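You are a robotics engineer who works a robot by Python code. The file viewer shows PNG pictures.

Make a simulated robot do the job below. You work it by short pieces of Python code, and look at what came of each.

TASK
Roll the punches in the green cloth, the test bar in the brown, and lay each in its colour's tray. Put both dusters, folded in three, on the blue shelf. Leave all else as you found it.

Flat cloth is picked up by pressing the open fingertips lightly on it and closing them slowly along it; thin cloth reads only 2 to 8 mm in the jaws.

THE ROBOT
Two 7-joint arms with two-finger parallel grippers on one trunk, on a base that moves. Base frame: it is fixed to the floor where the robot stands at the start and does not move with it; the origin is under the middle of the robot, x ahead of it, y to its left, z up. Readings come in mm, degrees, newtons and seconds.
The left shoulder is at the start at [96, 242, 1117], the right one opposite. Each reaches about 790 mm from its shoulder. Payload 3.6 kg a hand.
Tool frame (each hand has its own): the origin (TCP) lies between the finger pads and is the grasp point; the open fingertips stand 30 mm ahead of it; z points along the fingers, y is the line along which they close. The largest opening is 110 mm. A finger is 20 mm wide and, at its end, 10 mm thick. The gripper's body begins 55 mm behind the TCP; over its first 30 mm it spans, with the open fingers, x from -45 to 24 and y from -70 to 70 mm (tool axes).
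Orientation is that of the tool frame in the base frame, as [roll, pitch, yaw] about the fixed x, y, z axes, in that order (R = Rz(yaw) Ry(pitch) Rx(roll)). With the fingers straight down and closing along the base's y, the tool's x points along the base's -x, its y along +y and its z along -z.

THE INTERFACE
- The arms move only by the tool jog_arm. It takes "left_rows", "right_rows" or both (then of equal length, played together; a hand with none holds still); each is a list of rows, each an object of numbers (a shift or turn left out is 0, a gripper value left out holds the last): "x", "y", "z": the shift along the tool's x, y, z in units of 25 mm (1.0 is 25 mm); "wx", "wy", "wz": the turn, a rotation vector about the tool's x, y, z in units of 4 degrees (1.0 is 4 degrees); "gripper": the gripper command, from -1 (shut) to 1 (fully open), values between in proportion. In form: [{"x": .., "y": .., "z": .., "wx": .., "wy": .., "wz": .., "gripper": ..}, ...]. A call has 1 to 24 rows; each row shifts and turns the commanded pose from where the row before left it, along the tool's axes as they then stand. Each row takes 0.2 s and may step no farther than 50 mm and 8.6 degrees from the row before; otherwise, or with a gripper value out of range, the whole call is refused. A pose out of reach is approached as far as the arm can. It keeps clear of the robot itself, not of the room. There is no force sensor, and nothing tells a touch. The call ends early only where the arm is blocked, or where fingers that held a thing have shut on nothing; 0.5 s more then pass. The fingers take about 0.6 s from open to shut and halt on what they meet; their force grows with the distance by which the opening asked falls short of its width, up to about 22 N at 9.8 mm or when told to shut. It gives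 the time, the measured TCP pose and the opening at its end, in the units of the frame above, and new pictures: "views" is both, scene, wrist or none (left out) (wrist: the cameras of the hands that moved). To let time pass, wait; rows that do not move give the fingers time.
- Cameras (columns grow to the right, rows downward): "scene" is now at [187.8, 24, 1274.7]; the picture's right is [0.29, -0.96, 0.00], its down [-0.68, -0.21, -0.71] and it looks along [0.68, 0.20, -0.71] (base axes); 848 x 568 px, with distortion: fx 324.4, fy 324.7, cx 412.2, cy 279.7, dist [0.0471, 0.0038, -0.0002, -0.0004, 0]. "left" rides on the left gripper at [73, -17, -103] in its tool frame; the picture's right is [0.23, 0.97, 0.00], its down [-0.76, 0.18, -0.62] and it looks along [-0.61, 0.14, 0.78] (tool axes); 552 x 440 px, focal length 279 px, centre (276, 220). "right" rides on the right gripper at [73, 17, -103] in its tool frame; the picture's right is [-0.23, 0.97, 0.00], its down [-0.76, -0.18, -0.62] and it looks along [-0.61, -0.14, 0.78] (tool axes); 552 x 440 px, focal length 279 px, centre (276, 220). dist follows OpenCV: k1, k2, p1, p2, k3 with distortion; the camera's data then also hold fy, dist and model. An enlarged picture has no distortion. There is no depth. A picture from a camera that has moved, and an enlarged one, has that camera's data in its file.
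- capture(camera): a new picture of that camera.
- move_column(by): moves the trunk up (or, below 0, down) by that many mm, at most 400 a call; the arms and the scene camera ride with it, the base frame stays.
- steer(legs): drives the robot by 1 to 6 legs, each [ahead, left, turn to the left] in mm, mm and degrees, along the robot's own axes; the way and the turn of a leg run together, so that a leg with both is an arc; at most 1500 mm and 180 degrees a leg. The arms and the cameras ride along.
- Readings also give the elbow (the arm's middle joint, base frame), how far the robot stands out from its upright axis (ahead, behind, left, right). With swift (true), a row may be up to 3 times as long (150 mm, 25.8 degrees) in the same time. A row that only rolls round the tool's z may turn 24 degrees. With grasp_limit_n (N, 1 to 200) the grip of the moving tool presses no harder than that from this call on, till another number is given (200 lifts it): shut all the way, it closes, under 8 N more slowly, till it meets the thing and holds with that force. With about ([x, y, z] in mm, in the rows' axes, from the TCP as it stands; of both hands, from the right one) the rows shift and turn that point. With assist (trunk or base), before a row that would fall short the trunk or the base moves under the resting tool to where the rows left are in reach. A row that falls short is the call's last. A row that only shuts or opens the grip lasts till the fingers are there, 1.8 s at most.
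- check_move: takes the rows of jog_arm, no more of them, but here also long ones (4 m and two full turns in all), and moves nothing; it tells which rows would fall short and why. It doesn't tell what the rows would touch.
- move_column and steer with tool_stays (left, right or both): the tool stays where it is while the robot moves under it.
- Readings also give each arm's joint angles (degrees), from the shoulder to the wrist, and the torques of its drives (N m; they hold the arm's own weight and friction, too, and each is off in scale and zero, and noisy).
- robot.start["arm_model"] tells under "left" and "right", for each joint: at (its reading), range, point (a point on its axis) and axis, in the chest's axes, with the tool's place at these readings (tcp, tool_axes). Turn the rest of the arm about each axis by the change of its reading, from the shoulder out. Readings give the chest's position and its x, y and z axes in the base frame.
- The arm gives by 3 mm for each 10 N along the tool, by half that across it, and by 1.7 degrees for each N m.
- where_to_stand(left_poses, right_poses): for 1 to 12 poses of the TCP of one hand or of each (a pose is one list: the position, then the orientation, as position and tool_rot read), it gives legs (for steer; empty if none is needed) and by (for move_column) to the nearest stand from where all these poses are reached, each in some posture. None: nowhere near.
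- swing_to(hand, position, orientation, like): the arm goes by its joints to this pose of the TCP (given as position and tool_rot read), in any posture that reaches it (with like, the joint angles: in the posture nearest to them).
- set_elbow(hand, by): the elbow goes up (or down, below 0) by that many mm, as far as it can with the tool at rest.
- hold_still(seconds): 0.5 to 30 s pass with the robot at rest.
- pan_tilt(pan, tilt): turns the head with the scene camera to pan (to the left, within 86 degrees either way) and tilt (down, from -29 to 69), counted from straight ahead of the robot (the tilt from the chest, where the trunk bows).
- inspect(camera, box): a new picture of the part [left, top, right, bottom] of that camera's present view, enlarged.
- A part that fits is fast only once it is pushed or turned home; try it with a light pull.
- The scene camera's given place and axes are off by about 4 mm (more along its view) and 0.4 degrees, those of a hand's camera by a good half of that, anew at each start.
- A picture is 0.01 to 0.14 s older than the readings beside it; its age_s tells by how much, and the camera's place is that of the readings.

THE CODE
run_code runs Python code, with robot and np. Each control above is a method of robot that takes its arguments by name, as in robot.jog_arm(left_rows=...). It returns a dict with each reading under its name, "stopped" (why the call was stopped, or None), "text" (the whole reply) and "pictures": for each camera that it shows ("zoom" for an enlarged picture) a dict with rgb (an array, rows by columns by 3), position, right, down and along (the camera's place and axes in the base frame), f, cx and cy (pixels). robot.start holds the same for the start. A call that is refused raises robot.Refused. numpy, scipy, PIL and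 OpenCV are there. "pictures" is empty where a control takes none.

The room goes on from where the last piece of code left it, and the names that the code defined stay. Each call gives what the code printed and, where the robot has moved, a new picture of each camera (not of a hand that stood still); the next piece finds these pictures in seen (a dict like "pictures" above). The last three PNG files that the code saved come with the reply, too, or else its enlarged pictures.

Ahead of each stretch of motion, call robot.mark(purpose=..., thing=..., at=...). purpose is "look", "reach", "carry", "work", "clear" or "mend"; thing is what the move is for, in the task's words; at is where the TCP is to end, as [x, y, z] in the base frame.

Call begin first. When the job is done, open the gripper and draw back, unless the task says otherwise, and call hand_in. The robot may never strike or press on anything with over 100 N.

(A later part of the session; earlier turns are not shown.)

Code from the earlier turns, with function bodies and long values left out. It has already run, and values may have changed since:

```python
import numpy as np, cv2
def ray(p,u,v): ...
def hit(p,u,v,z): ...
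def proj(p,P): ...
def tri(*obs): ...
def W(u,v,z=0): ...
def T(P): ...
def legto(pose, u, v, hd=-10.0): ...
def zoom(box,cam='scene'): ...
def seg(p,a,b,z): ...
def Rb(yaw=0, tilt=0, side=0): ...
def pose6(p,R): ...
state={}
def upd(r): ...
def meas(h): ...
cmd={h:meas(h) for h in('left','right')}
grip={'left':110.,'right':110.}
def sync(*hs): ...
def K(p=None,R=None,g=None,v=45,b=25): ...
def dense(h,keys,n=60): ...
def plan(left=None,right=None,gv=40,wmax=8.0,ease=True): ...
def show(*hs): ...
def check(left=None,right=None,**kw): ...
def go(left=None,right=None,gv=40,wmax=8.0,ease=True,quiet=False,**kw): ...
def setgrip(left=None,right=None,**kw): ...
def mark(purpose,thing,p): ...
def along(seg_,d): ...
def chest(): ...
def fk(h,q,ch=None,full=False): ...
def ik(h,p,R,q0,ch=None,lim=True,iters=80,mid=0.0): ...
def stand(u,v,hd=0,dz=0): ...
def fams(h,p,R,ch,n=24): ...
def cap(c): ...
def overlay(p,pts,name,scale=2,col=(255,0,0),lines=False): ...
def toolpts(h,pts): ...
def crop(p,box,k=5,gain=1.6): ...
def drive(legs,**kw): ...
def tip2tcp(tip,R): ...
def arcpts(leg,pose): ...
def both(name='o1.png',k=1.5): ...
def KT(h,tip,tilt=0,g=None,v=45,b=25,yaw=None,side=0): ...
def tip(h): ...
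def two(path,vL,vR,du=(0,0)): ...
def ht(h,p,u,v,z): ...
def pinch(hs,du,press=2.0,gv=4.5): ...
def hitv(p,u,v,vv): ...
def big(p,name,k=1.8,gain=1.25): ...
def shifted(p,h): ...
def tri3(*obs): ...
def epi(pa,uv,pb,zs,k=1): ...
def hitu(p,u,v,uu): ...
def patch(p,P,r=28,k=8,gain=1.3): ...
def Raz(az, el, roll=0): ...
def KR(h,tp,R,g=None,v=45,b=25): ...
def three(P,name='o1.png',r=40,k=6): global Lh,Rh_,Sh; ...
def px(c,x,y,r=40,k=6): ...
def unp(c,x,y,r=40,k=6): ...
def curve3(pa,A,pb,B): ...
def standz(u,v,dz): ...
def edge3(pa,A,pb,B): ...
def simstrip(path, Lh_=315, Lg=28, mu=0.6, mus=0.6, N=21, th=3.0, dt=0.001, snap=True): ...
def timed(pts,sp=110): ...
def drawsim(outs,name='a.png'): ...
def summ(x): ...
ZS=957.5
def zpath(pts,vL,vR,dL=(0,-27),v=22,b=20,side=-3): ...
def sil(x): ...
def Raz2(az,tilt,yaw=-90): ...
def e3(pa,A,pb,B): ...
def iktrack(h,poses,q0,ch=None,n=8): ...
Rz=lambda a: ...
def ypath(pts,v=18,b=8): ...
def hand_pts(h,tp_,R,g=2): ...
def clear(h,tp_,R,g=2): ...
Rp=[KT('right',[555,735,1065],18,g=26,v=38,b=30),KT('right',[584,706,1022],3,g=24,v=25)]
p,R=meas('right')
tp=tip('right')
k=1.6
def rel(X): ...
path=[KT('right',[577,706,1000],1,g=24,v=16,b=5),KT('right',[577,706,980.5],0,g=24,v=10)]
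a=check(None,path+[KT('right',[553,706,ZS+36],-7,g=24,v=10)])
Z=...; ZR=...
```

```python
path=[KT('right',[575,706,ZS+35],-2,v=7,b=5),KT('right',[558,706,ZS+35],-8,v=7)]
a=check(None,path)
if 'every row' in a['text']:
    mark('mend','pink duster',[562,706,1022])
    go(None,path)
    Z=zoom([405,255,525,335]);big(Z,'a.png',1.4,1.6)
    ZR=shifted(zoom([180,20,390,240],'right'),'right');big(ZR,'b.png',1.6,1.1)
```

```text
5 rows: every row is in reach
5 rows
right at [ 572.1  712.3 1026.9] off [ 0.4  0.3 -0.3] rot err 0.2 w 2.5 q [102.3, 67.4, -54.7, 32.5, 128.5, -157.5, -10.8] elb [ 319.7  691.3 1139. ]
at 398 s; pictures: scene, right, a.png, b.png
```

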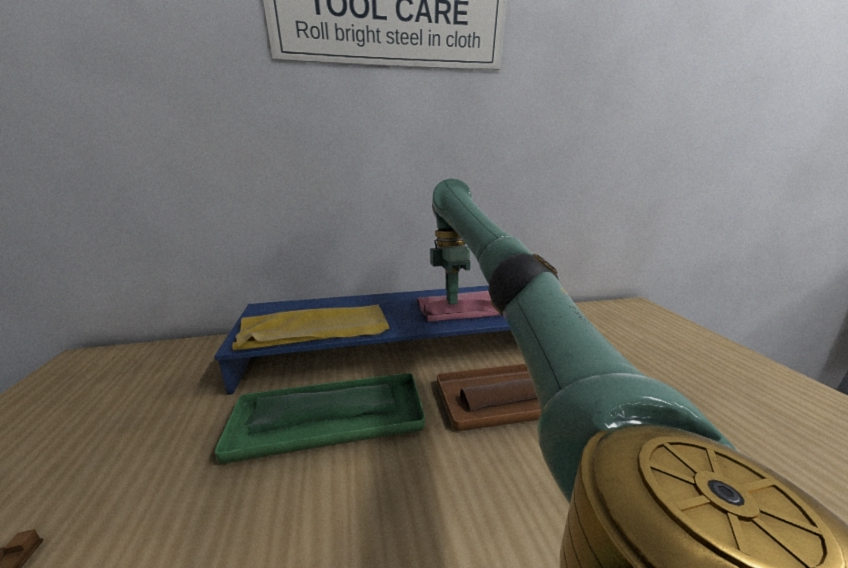

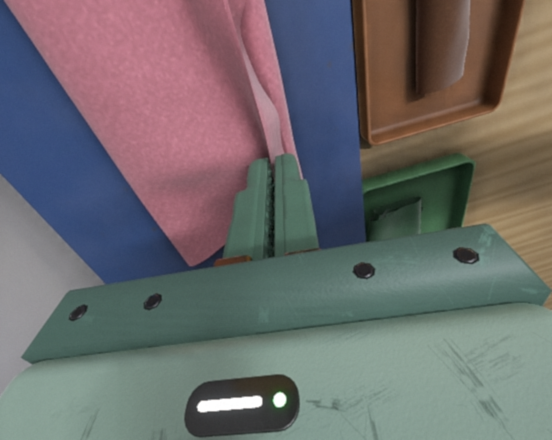

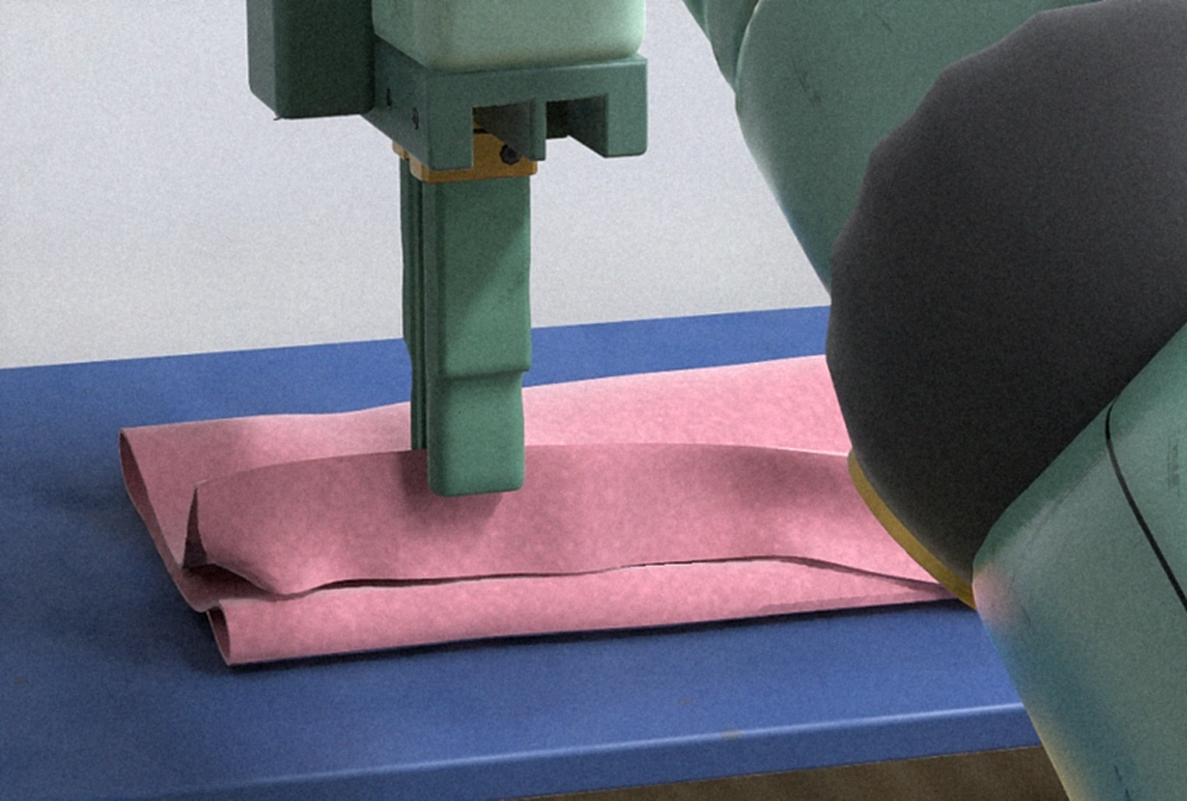

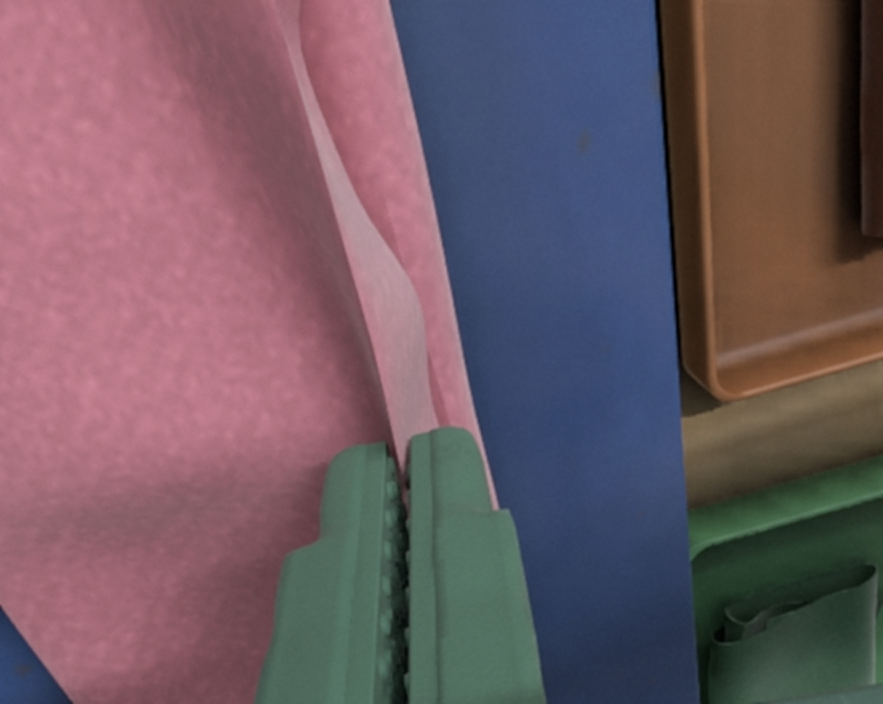

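```python
p,R=meas('right');tp=tip('right');k=1.4;print(tp)
print('edge');e3(ZR,np.array([(299,10),(303,70),(335,160),(370,225),(405,272),(423,320),(432,410)])/1.6,Z,np.array([(290,594),(340,582),(450,577),(570,573),(630,564),(720,558),(800,556),(870,571),(940,583)])/k)
print('near crease',[T(hit(ZR,x/1.6,y/1.6,963)) for x,y in ((390,10),(440,230),(480,440))])
print('corner',[T(hit(Z,x/k,y/k,z)) for x,y,z in ((185,567,975),(290,594,973),(197,484,996),(121,430,974),(340,412,974),(600,378,974))])
```

```text
[558.4 706.2 992.2]
edge
[186.9   6.2] [556.5 638.4 968.7] [0.1 0.1] tool [ -1.9 -67.8 -23.5]
[189.4  43.8] [558.2 645.6 968.2] [0. 0.] tool [ -0.1 -60.6 -24. ]
[209.4 100. ] [557.2 658.2 969. ] [0.1 0.1] tool [ -1.1 -48.  -23.2]
[231.2 140.6] [554.6 668.3 970.7] [0. 0.] tool [ -3.8 -37.9 -21.5]
[253.1 170. ] [551.  676.5 972.3] [0. 0.] tool [ -7.4 -29.7 -19.9]
[264.4 200. ] [550.  684.8 972.5] [0. 0.] tool [ -8.4 -21.4 -19.7]
[270.  256.2] [552.2 701.  972.2] [0. 0.] tool [ -6.1  -5.2 -20. ]
near crease [array([543.2, 642. , 963. ]), array([542.9, 674. , 963. ]), array([544., 714., 963.])]
corner [array([564. , 769.9, 975. ]), array([550.8, 748.9, 973. ]), array([563.2, 767.7, 996. ]), array([639.4, 769.4, 974. ]), array([639.6, 713.5, 974. ]), array([647.3, 642.8, 974. ])]
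at 398 s; pictures: none, as the robot has not moved
```

```python
path=[KT('right',[556,706,ZS+41],-8,v=5,b=3),KT('right',[549,706,ZS+40],-8,v=5)]
a=check(None,path)
if 'every row' in a['text']:
    mark('mend','pink duster',[553,706,1027])
    go(None,path)
    Z=zoom([405,255,525,335]);big(Z,'a.png',1.4,1.6)
    ZR=shifted(zoom([180,0,390,220],'right'),'right');big(ZR,'b.png',1.6,1.1)
```

```text
4 rows: every row is in reach
4 rows
right at [ 563.   712.2 1031.9] off [ 0.3  0.2 -0.3] rot err 0.3 w 2.5 q [105.2, 72.0, -65.4, 40.4, 138.3, -156.6, -6.2] elb [ 313.3  669.8 1140.1]
at 400 s; pictures: scene, right, a.png, b.png
```

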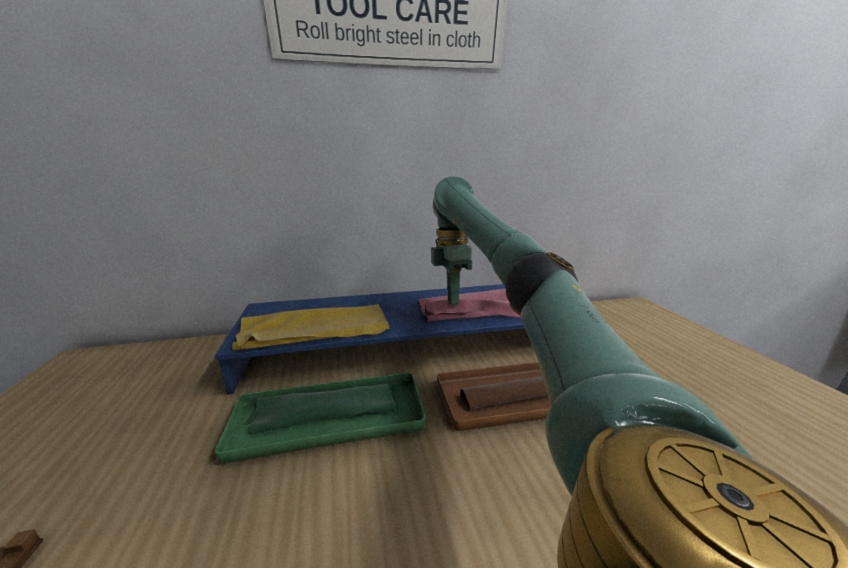

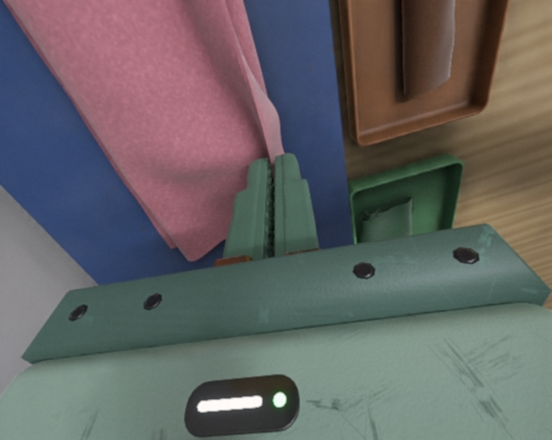

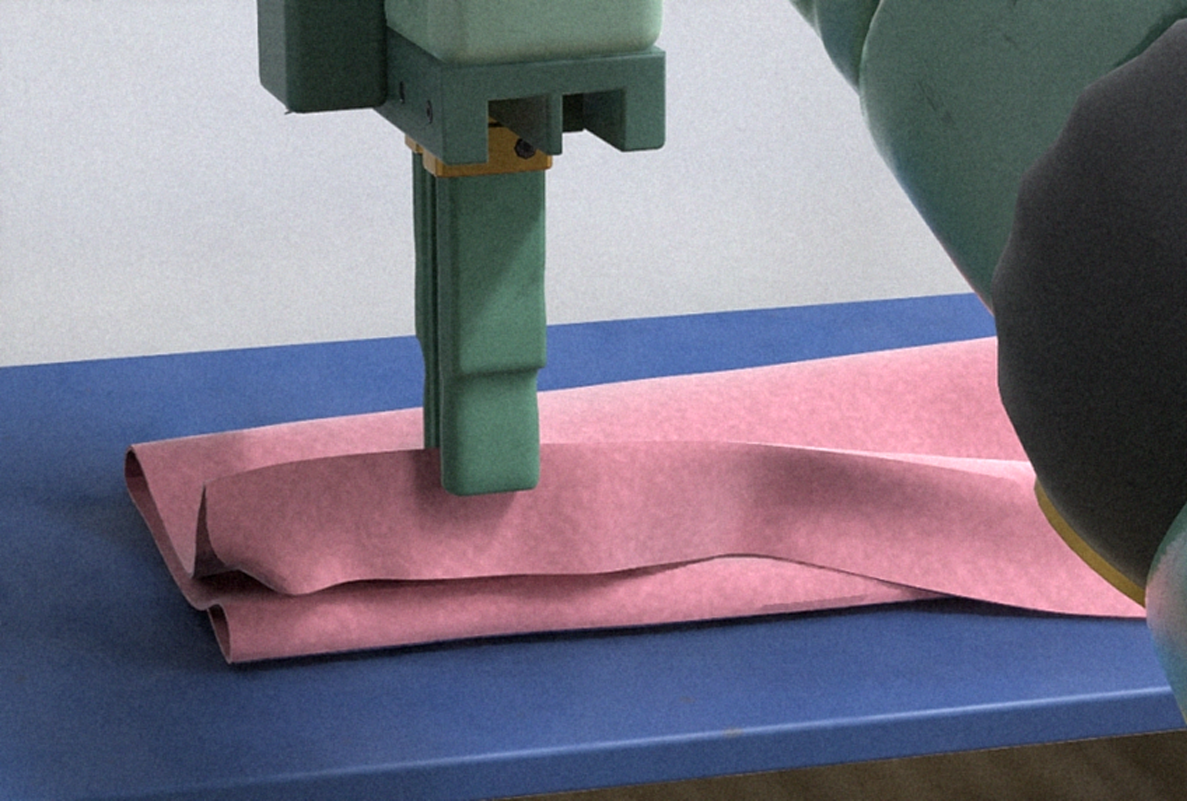

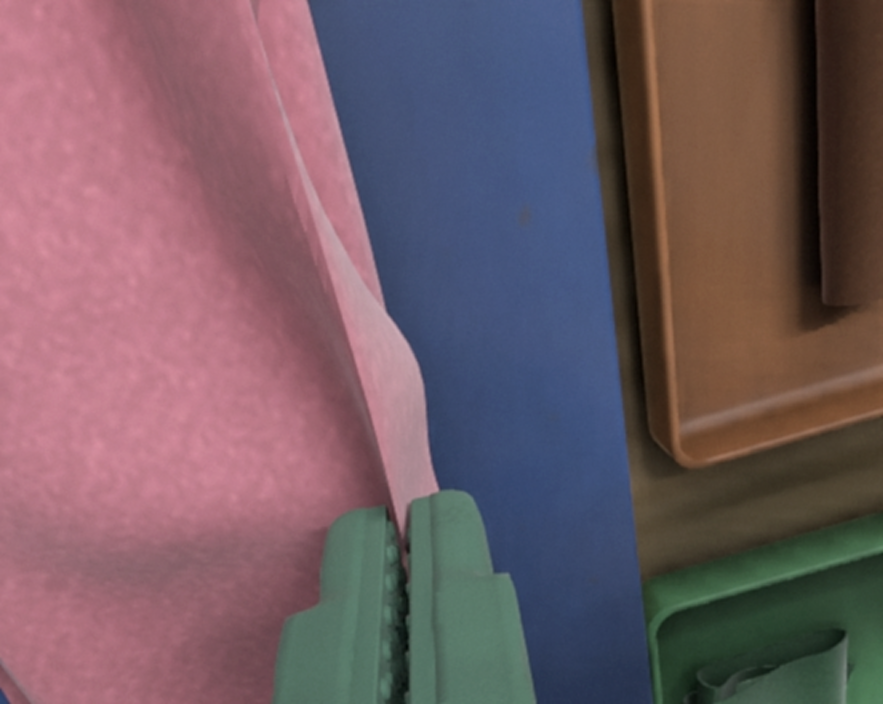

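```python
path=[KT('right',[548,706,ZS+26],-8,v=7,b=4),KT('right',[563,706,ZS+20],-6,v=6,b=0)]
rel_=[KT('right',[564,706,ZS+23],-6,g=22,v=6,b=0),KT('right',[566,706,ZS+62],-3,g=26,v=18)]
a=check(None,path+rel_)
if 'every row' in a['text']:
    mark('mend','pink duster',[566,706,1007])
    go(None,path)
    mark('clear','pink duster',[568,706,1050])
    go(None,rel_,gv=14)
    Z=zoom([405,255,545,345]);big(Z,'a.png',1.4,1.6)
    ZR=shifted(zoom([120,0,390,280],'right'),'right');big(ZR,'b.png',1.6,1.1)
```

```text
8 rows: every row is in reach
6 rows
right at [ 576.4  712.8 1011.7] off [ 0.7  0.8 -0.6] rot err 0.2 w 2.5 q [100.7, 70.5, -60.9, 37.3, 127.0, -146.3, -17.0] elb [ 316.2  677.2 1132. ]
5 rows
right at [ 577.6  712.5 1054.4] off [ 0.5  0.5 -0.1] rot err 0.3 w 26.4 q [107.9, 70.2, -61.2, 38.5, 128.5, -153.3, -11.3] elb [ 315.5  676.5 1148.1]
at 403 s; pictures: scene, right, a.png, b.png
```

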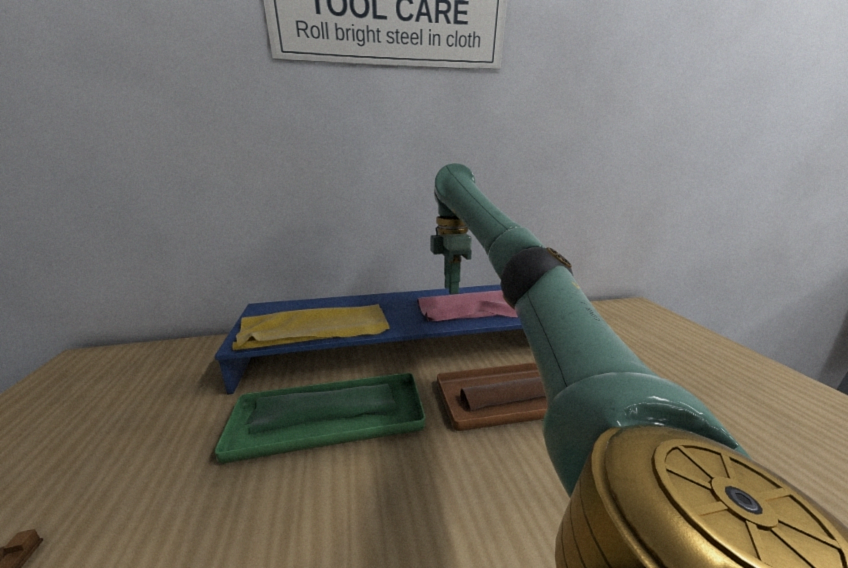

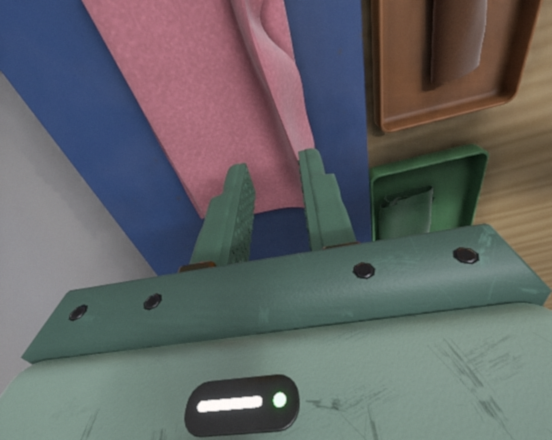

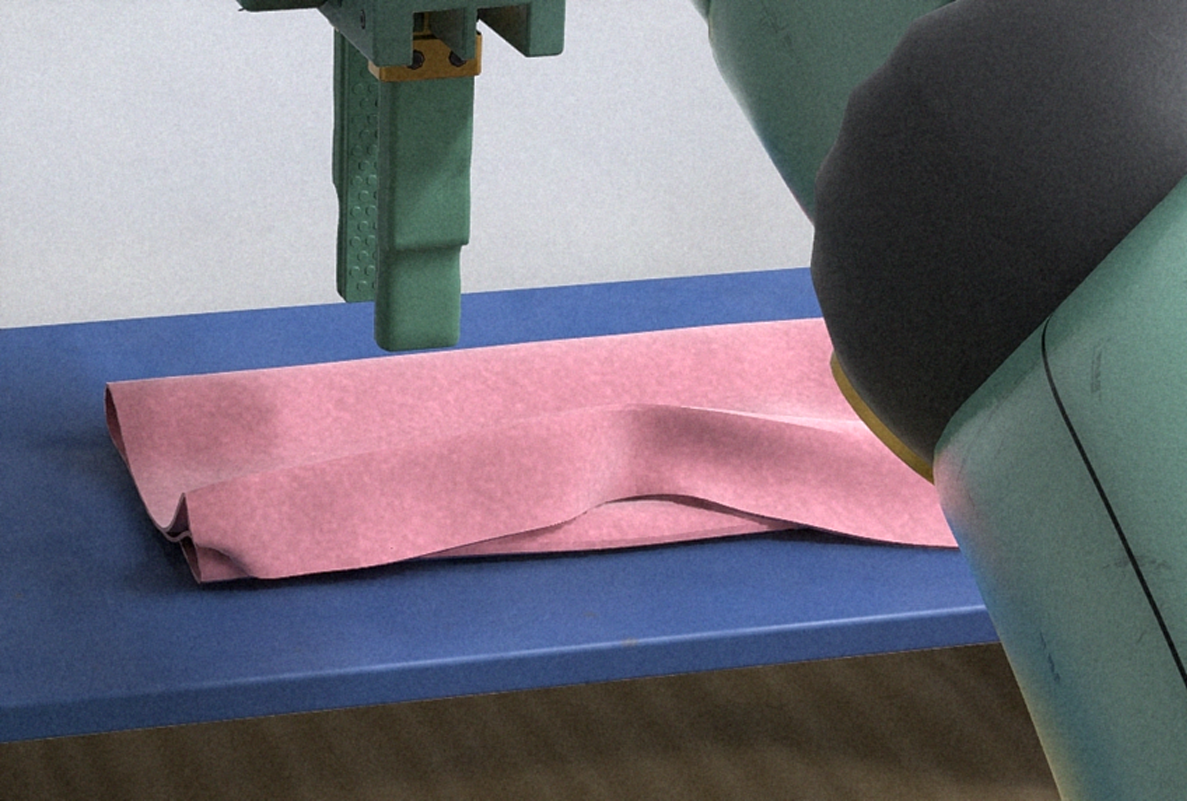

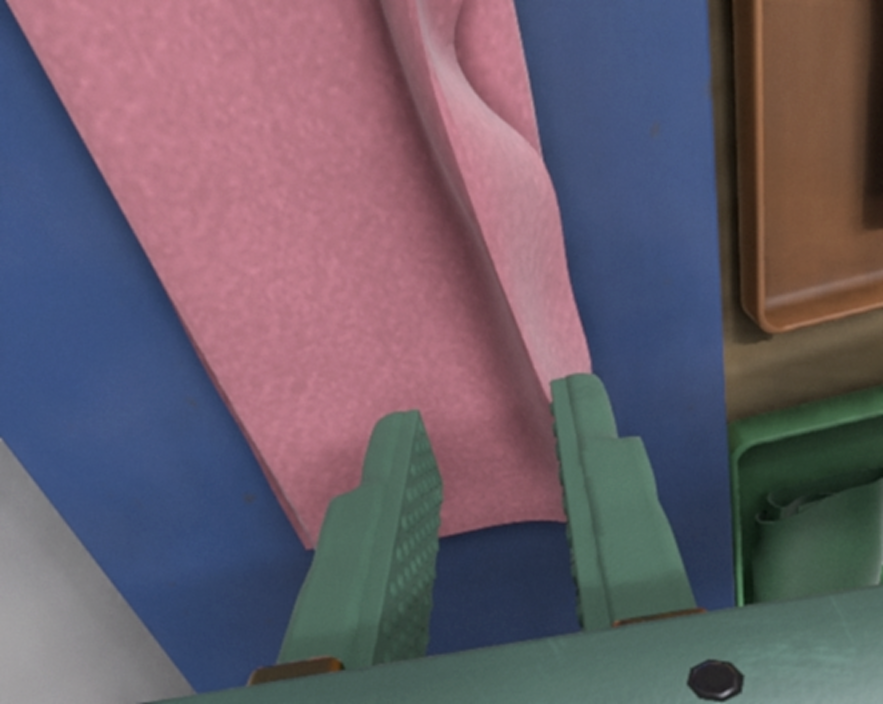

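```python
p,R=meas('right');tp=tip('right');k=1.4
print('ridge');e3(ZR,np.array([(420,20),(435,100),(470,200),(510,300),(548,390)])/1.6,Z,np.array([(185,493),(300,465),(450,430),(560,410),(650,404),(740,414),(860,432)])/k)
print('edge');e3(ZR,np.array([(460,10),(456,50),(480,100),(530,145),(556,200),(570,300),(588,370)])/1.6,Z,np.array([(260,578),(380,566),(480,540),(560,522),(610,500),(660,494),(720,503),(810,526)])/k)
print('left end',[T(hit(Z,x/k,y/k,z)) for x,y,z in ((107,384,974),(201,582,961),(185,493,982),(192,542,970),(260,578,962))])
print('far',[T(hit(ZR,x/1.6,y/1.6,972)) for x,y in ((10,10),(160,280),(305,548))])
```

```text
ridge
[262.5  12.5] [562.2 634.7 991.3] [0.1 0.1] tool [ -4.4 -71.8 -28.1]
[271.9  62.5] [563.1 647.1 991.4] [0. 0.] tool [ -3.4 -59.4 -28.1]
[293.8 125. ] [561.2 665.6 992.3] [0. 0.] tool [ -5.4 -40.9 -27.2]
[318.8 187.5] [558.  688.1 991.7] [0.1 0.1] tool [ -8.6 -18.4 -27.8]
[342.5 243.8] [554.  712.6 990.4] [0. 0.] tool [-12.6   6.1 -29.1]
edge
[287.5   6.2] [554.5 635.1 968.3] [0. 0.] tool [-12.1 -71.4 -51.1]
[285.   31.2] [557.2 641.5 966.6] [0. 0.] tool [ -9.4 -65.1 -52.8]
[300.   62.5] [554.6 651.6 966.8] [0. 0.] tool [-12.  -54.9 -52.7]
[331.2  90.6] [545.7 662.7 968.9] [0. 0.] tool [-20.9 -43.9 -50.6]
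[347.5 125. ] [542.1 675.5 968.5] [0. 0.] tool [-24.5 -31.  -50.9]
[356.2 187.5] [542.7 701.4 963.9] [0.1 0.1] tool [-23.9  -5.1 -55.5]
[367.5 231.2] [541.2 723.2 962. ] [0. 0.] tool [-25.4  16.7 -57.4]
left end [array([637.7, 769.2, 974. ]), array([543.4, 763.6, 961. ]), array([553.1, 766. , 982. ]), array([548.6, 764.9, 970. ]), array([540.9, 748.6, 962. ])]
far [array([641.3, 613.2, 972. ]), array([640.3, 667.5, 972. ]), array([639.8, 753.9, 972. ])]
at 403 s; pictures: none, as the robot has not moved
```

```python
path=[KT('right',[558,690,ZS+44],0,yaw=8,g=62,v=14,b=3),KT('right',[560,690,ZS+30],0,yaw=8,g=62,v=7,b=4),KT('right',[568,690,ZS+19],0,yaw=8,g=62,v=6,b=4),KT('right',[574,690,ZS+10],0,yaw=8,g=62,v=5)]
up=[KT('right',[572,690,ZS+60],2,yaw=8,g=62,v=16)]
a=check(None,path+up,wmax=8)
if 'every row' in a['text']:
    mark('mend','pink duster',[574,690,998])
    go(None,path)
    Z=zoom([405,255,545,345]);big(Z,'a.png',1.4,1.6)
```

```text
21 rows: every row is in reach
18 rows
right at [ 584.4  695.7 1001.7] off [ 0.9 -0.3 -0.8] rot err 0.2 w 61.8 q [102.5, 76.9, -71.0, 44.8, 123.6, -130.5, 55.0] elb [ 305.5  646.2 1131. ]
at 407 s; pictures: scene, right, a.png
```

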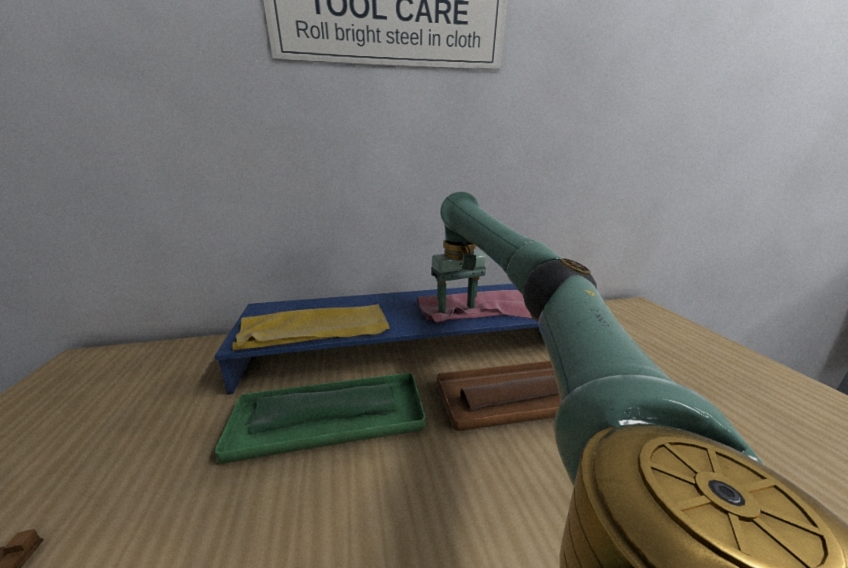

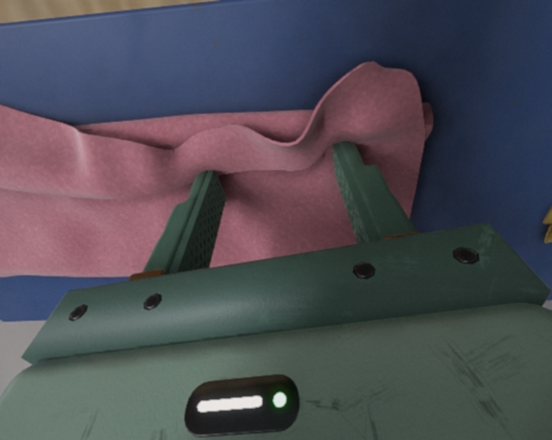

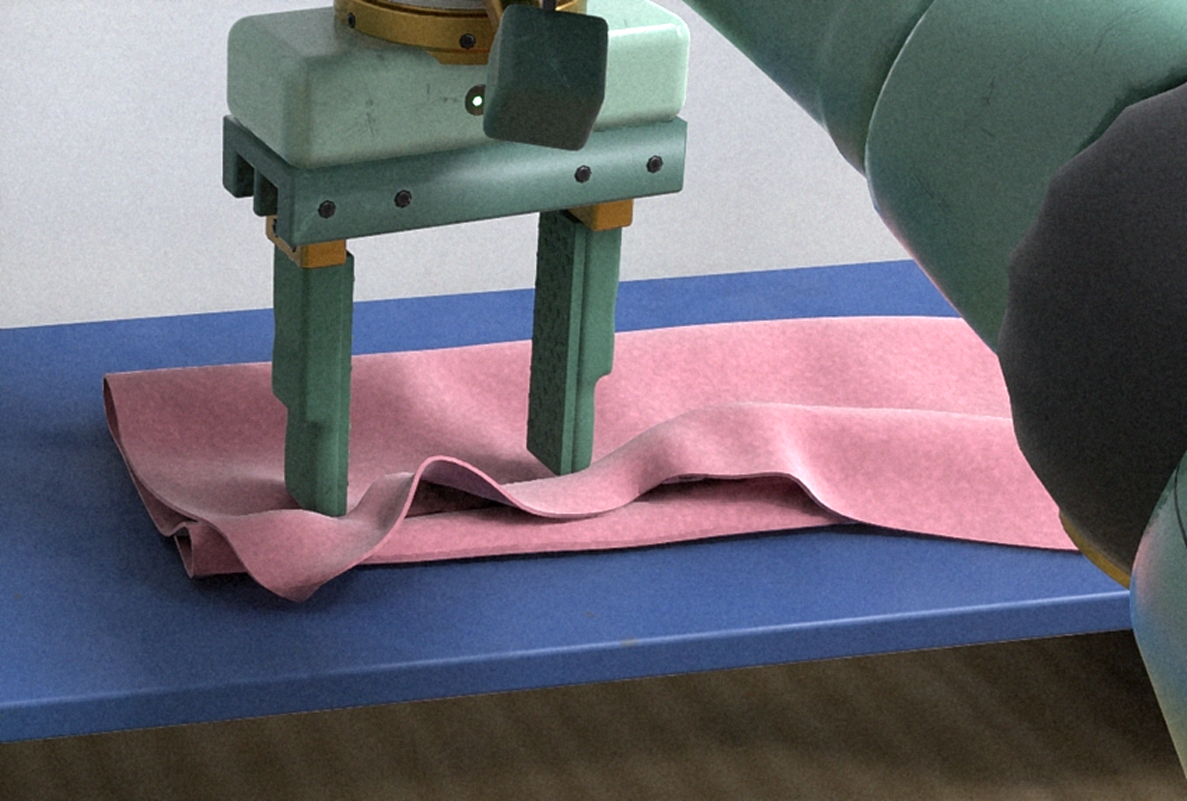

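```python
mark('clear','pink duster',[572,690,1048])
go(None,up)
Z=zoom([405,255,560,345]);big(Z,'a.png',1.4,1.6)
ZR=shifted(cap('right'),'right');big(ZR,'b.png',2,1.2)
```

```text
5 rows
right at [ 581.   695.8 1052.1] off [ 0.5 -0.2 -0.4] rot err 0.1 w 61.8 q [110.2, 76.1, -69.2, 46.0, 125.0, -141.6, 62.8] elb [ 305.1  648.1 1146.1]
at 408 s; pictures: scene, right, a.png, b.png
```

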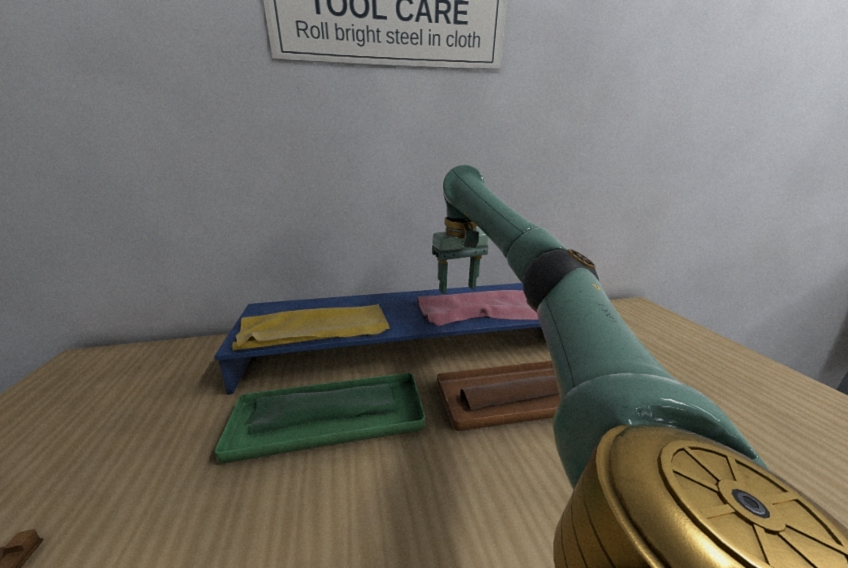

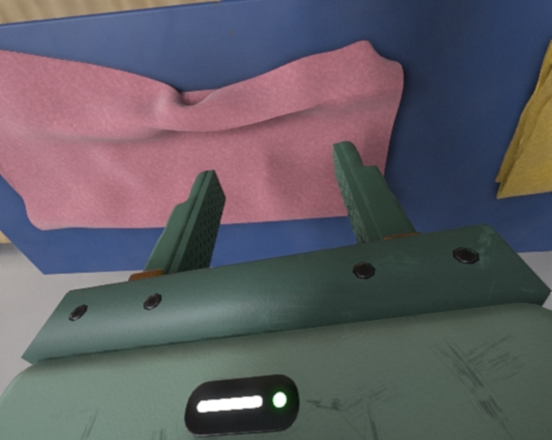

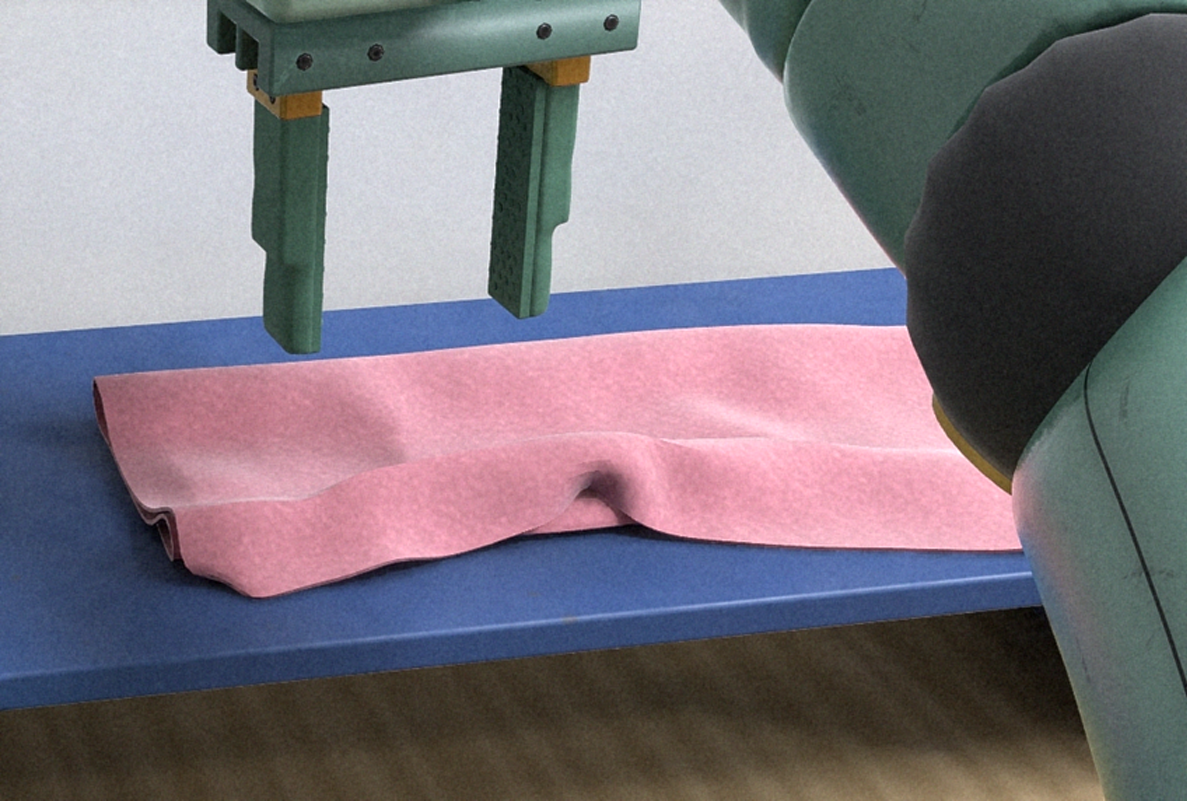

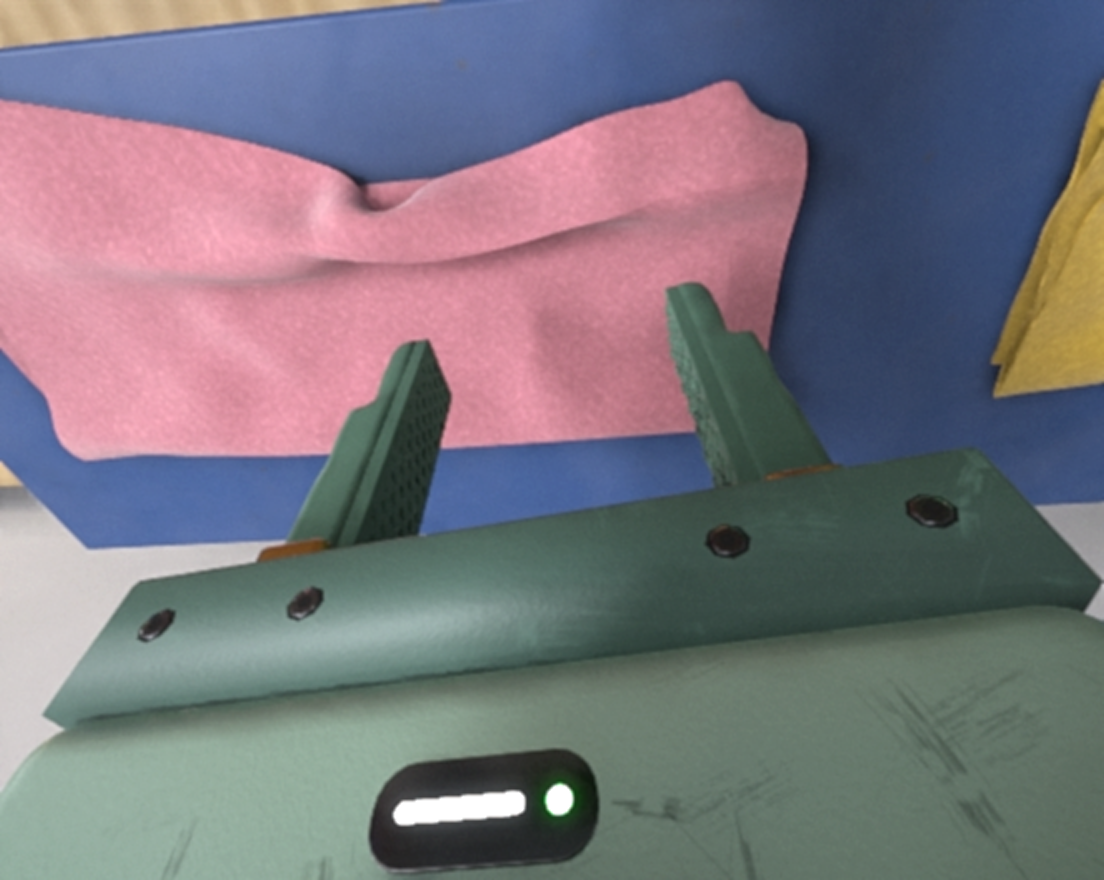

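```python
print(tip('right'),tip('left'))
print(state.keys())
print(state.get('text'))
```

```text
[ 572.5  689.7 1017.1] [  53.2 1509.2 1096. ]
dict_keys(['stopped', 'clock', 'left_position', 'left_tool_rot', 'left_gripper_width', 'left_joint angles', 'left_joint torques', 'left_elbow', 'right_position', 'right_tool_rot', 'right_gripper_width', 'right_joint angles', 'right_joint torques', 'right_elbow', 'trunk travel left (down, up)', 'robot x, y, heading', 'stands out', 'chest position', 'chest axes', 'head pan, tilt', "right joints allow a turn about the tool's z of", "left joints allow a turn about the tool's z of", 'right hand out of reach, approached as far as the arm can'])
None
at 408 s; pictures: none, as the robot has not moved
```

```python
print(state['right_joint angles'],state['left_joint angles'],state['right_gripper_width'],state['left_gripper_width'])
R1=[KT('right',[545,712,1085],12,yaw=20,g=85),KT('right',[400,790,1130],35,yaw=45,g=110)]
check(None,R1)
p=cap('scene')
from PIL import Image
Image.fromarray(p['rgb']).save('/tmp/s.png')
```

```text
[110.2, 76.1, -69.2, 46.0, 125.0, -141.6, 62.8] [80.6, 36.1, -31.2, 87.3, 99.0, -96.2, -63.9] 61.8 33.0
8 rows: every row is in reach
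at 408 s; pictures: scene, s.png
```

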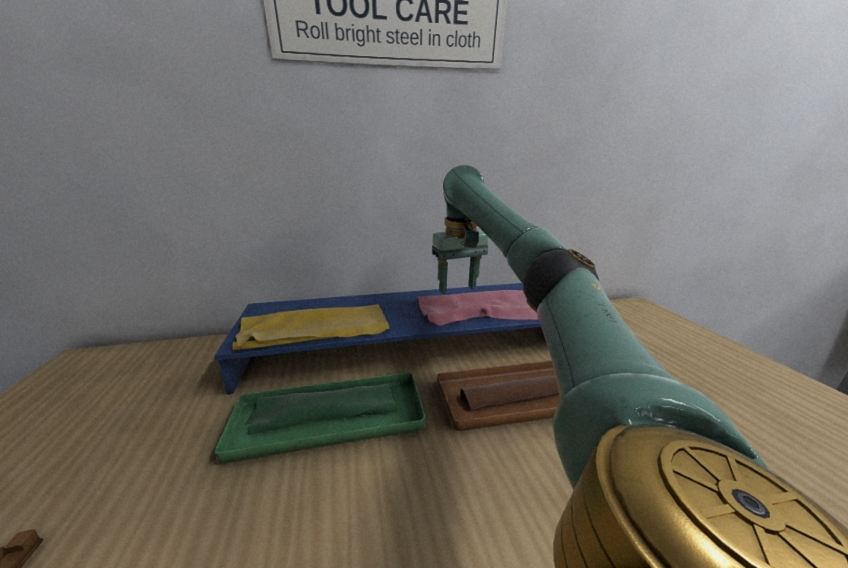

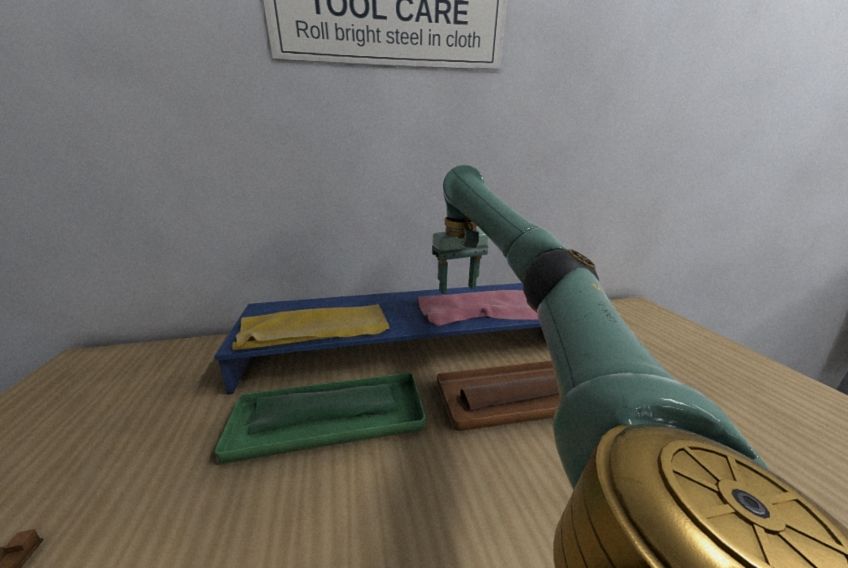

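```python
R1=[KT('right',[540,700,1085],12,yaw=15,g=85),KT('right',[250,640,1130],25,yaw=25,g=110)]
a=check(None,R1)
if 'every row is in reach' in a['text']:
    mark('clear','pink duster',[240,635,1157])
    pL,RL=cmd['left']
    out,end=plan(None,R1)
    n=len(out['right_rows'])
    out['left_rows']=[dict(gripper=float(min(1,(33+(110-33)*(i+1)/4)/55-1))) for i in range(n)]
    r=upd(robot.jog_arm(**out))
    print(r['stopped']);sync('right','left');grip['left']=110;grip['right']=110;show('right','left')
```

```text
10 rows: every row is in reach
None
right at [ 247.4  647.1 1161.5] off [0. 0. 0.] rot err 0.0 w 108.6 q [95.9, 141.4, -33.4, 134.6, 163.3, -133.9, 74.2] elb [  24.3  456.5 1171.1]
left at [  34.3 1502.8 1114.5] off [0. 0. 0.] rot err 0.0 w 109.7 q [80.6, 36.1, -31.2, 87.3, 99.1, -96.3, -63.9] elb [-317.9 1383.1 1049.2]
at 411 s; pictures: scene, right, left
```

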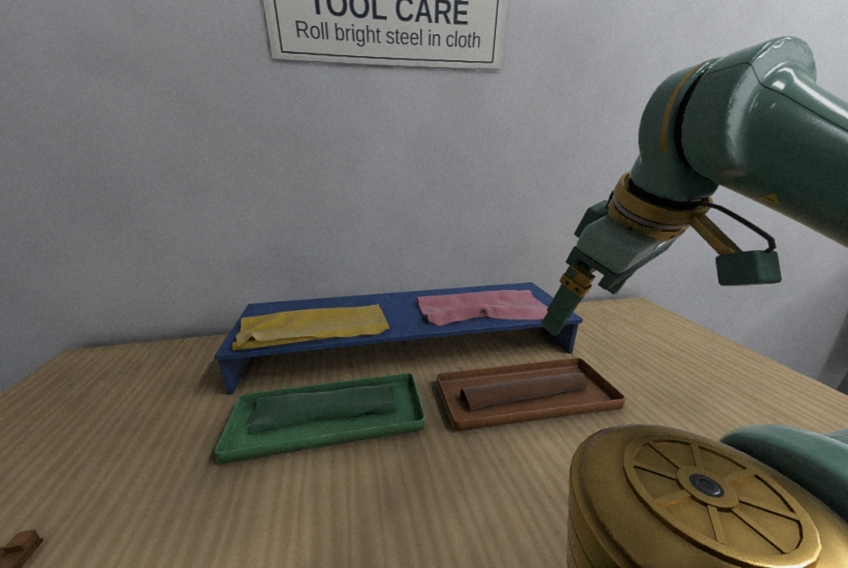

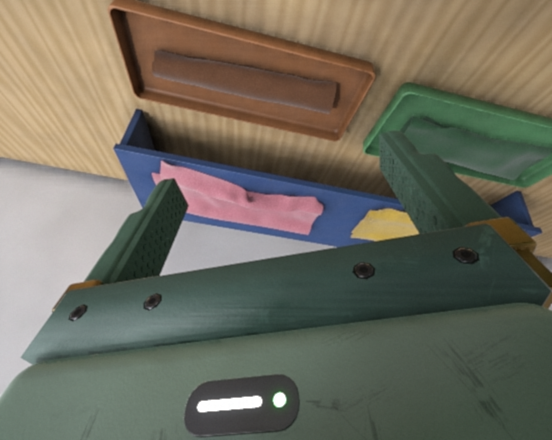

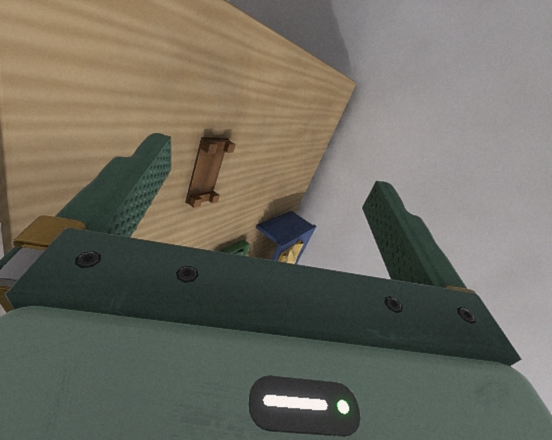

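```python
a=robot.inspect(camera='scene',box=[200,270,430,470])
Image.fromarray(a['pictures']['zoom']['rgb']).save('/tmp/z1.png')
a=robot.inspect(camera='scene',box=[400,265,640,445])
Image.fromarray(a['pictures']['zoom']['rgb']).save('/tmp/z2.png')
```

```text
at 411 s; pictures: z1.png, z2.png
```

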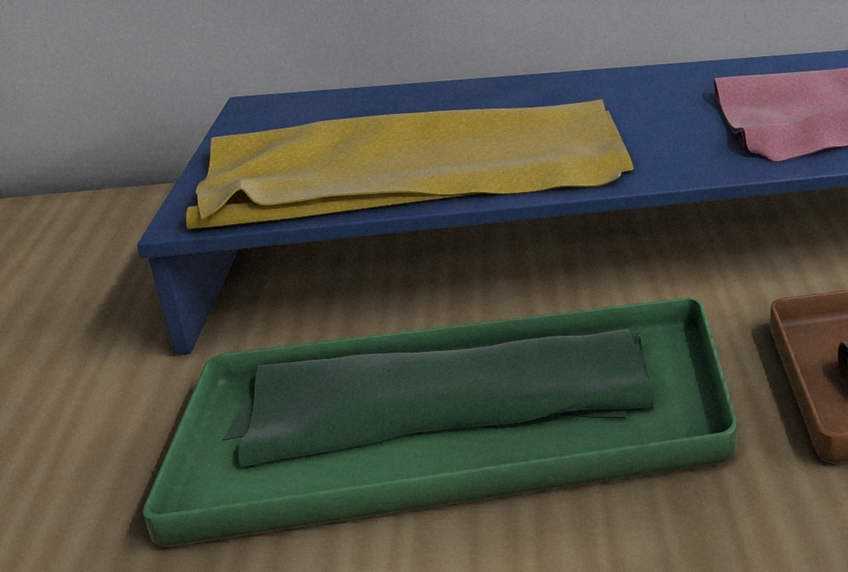

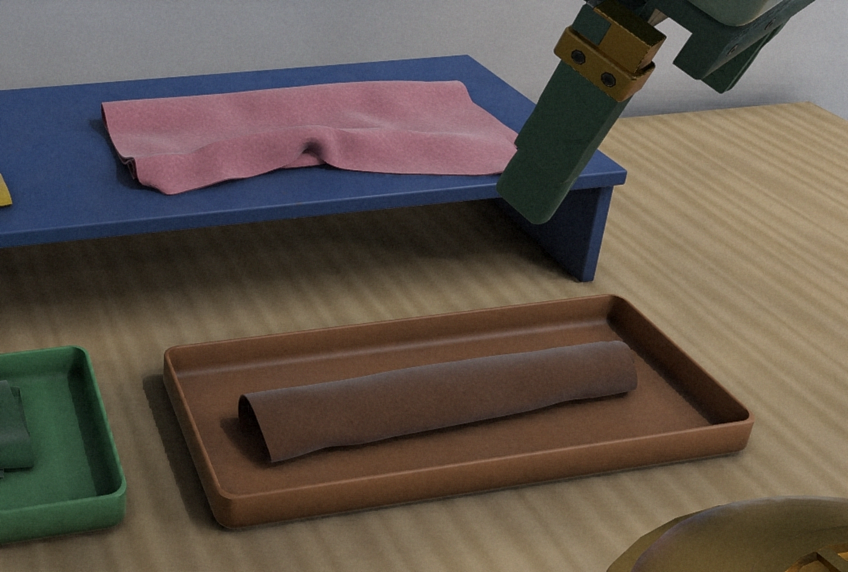

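Request:
hand_in()

```text
Handed in.
```

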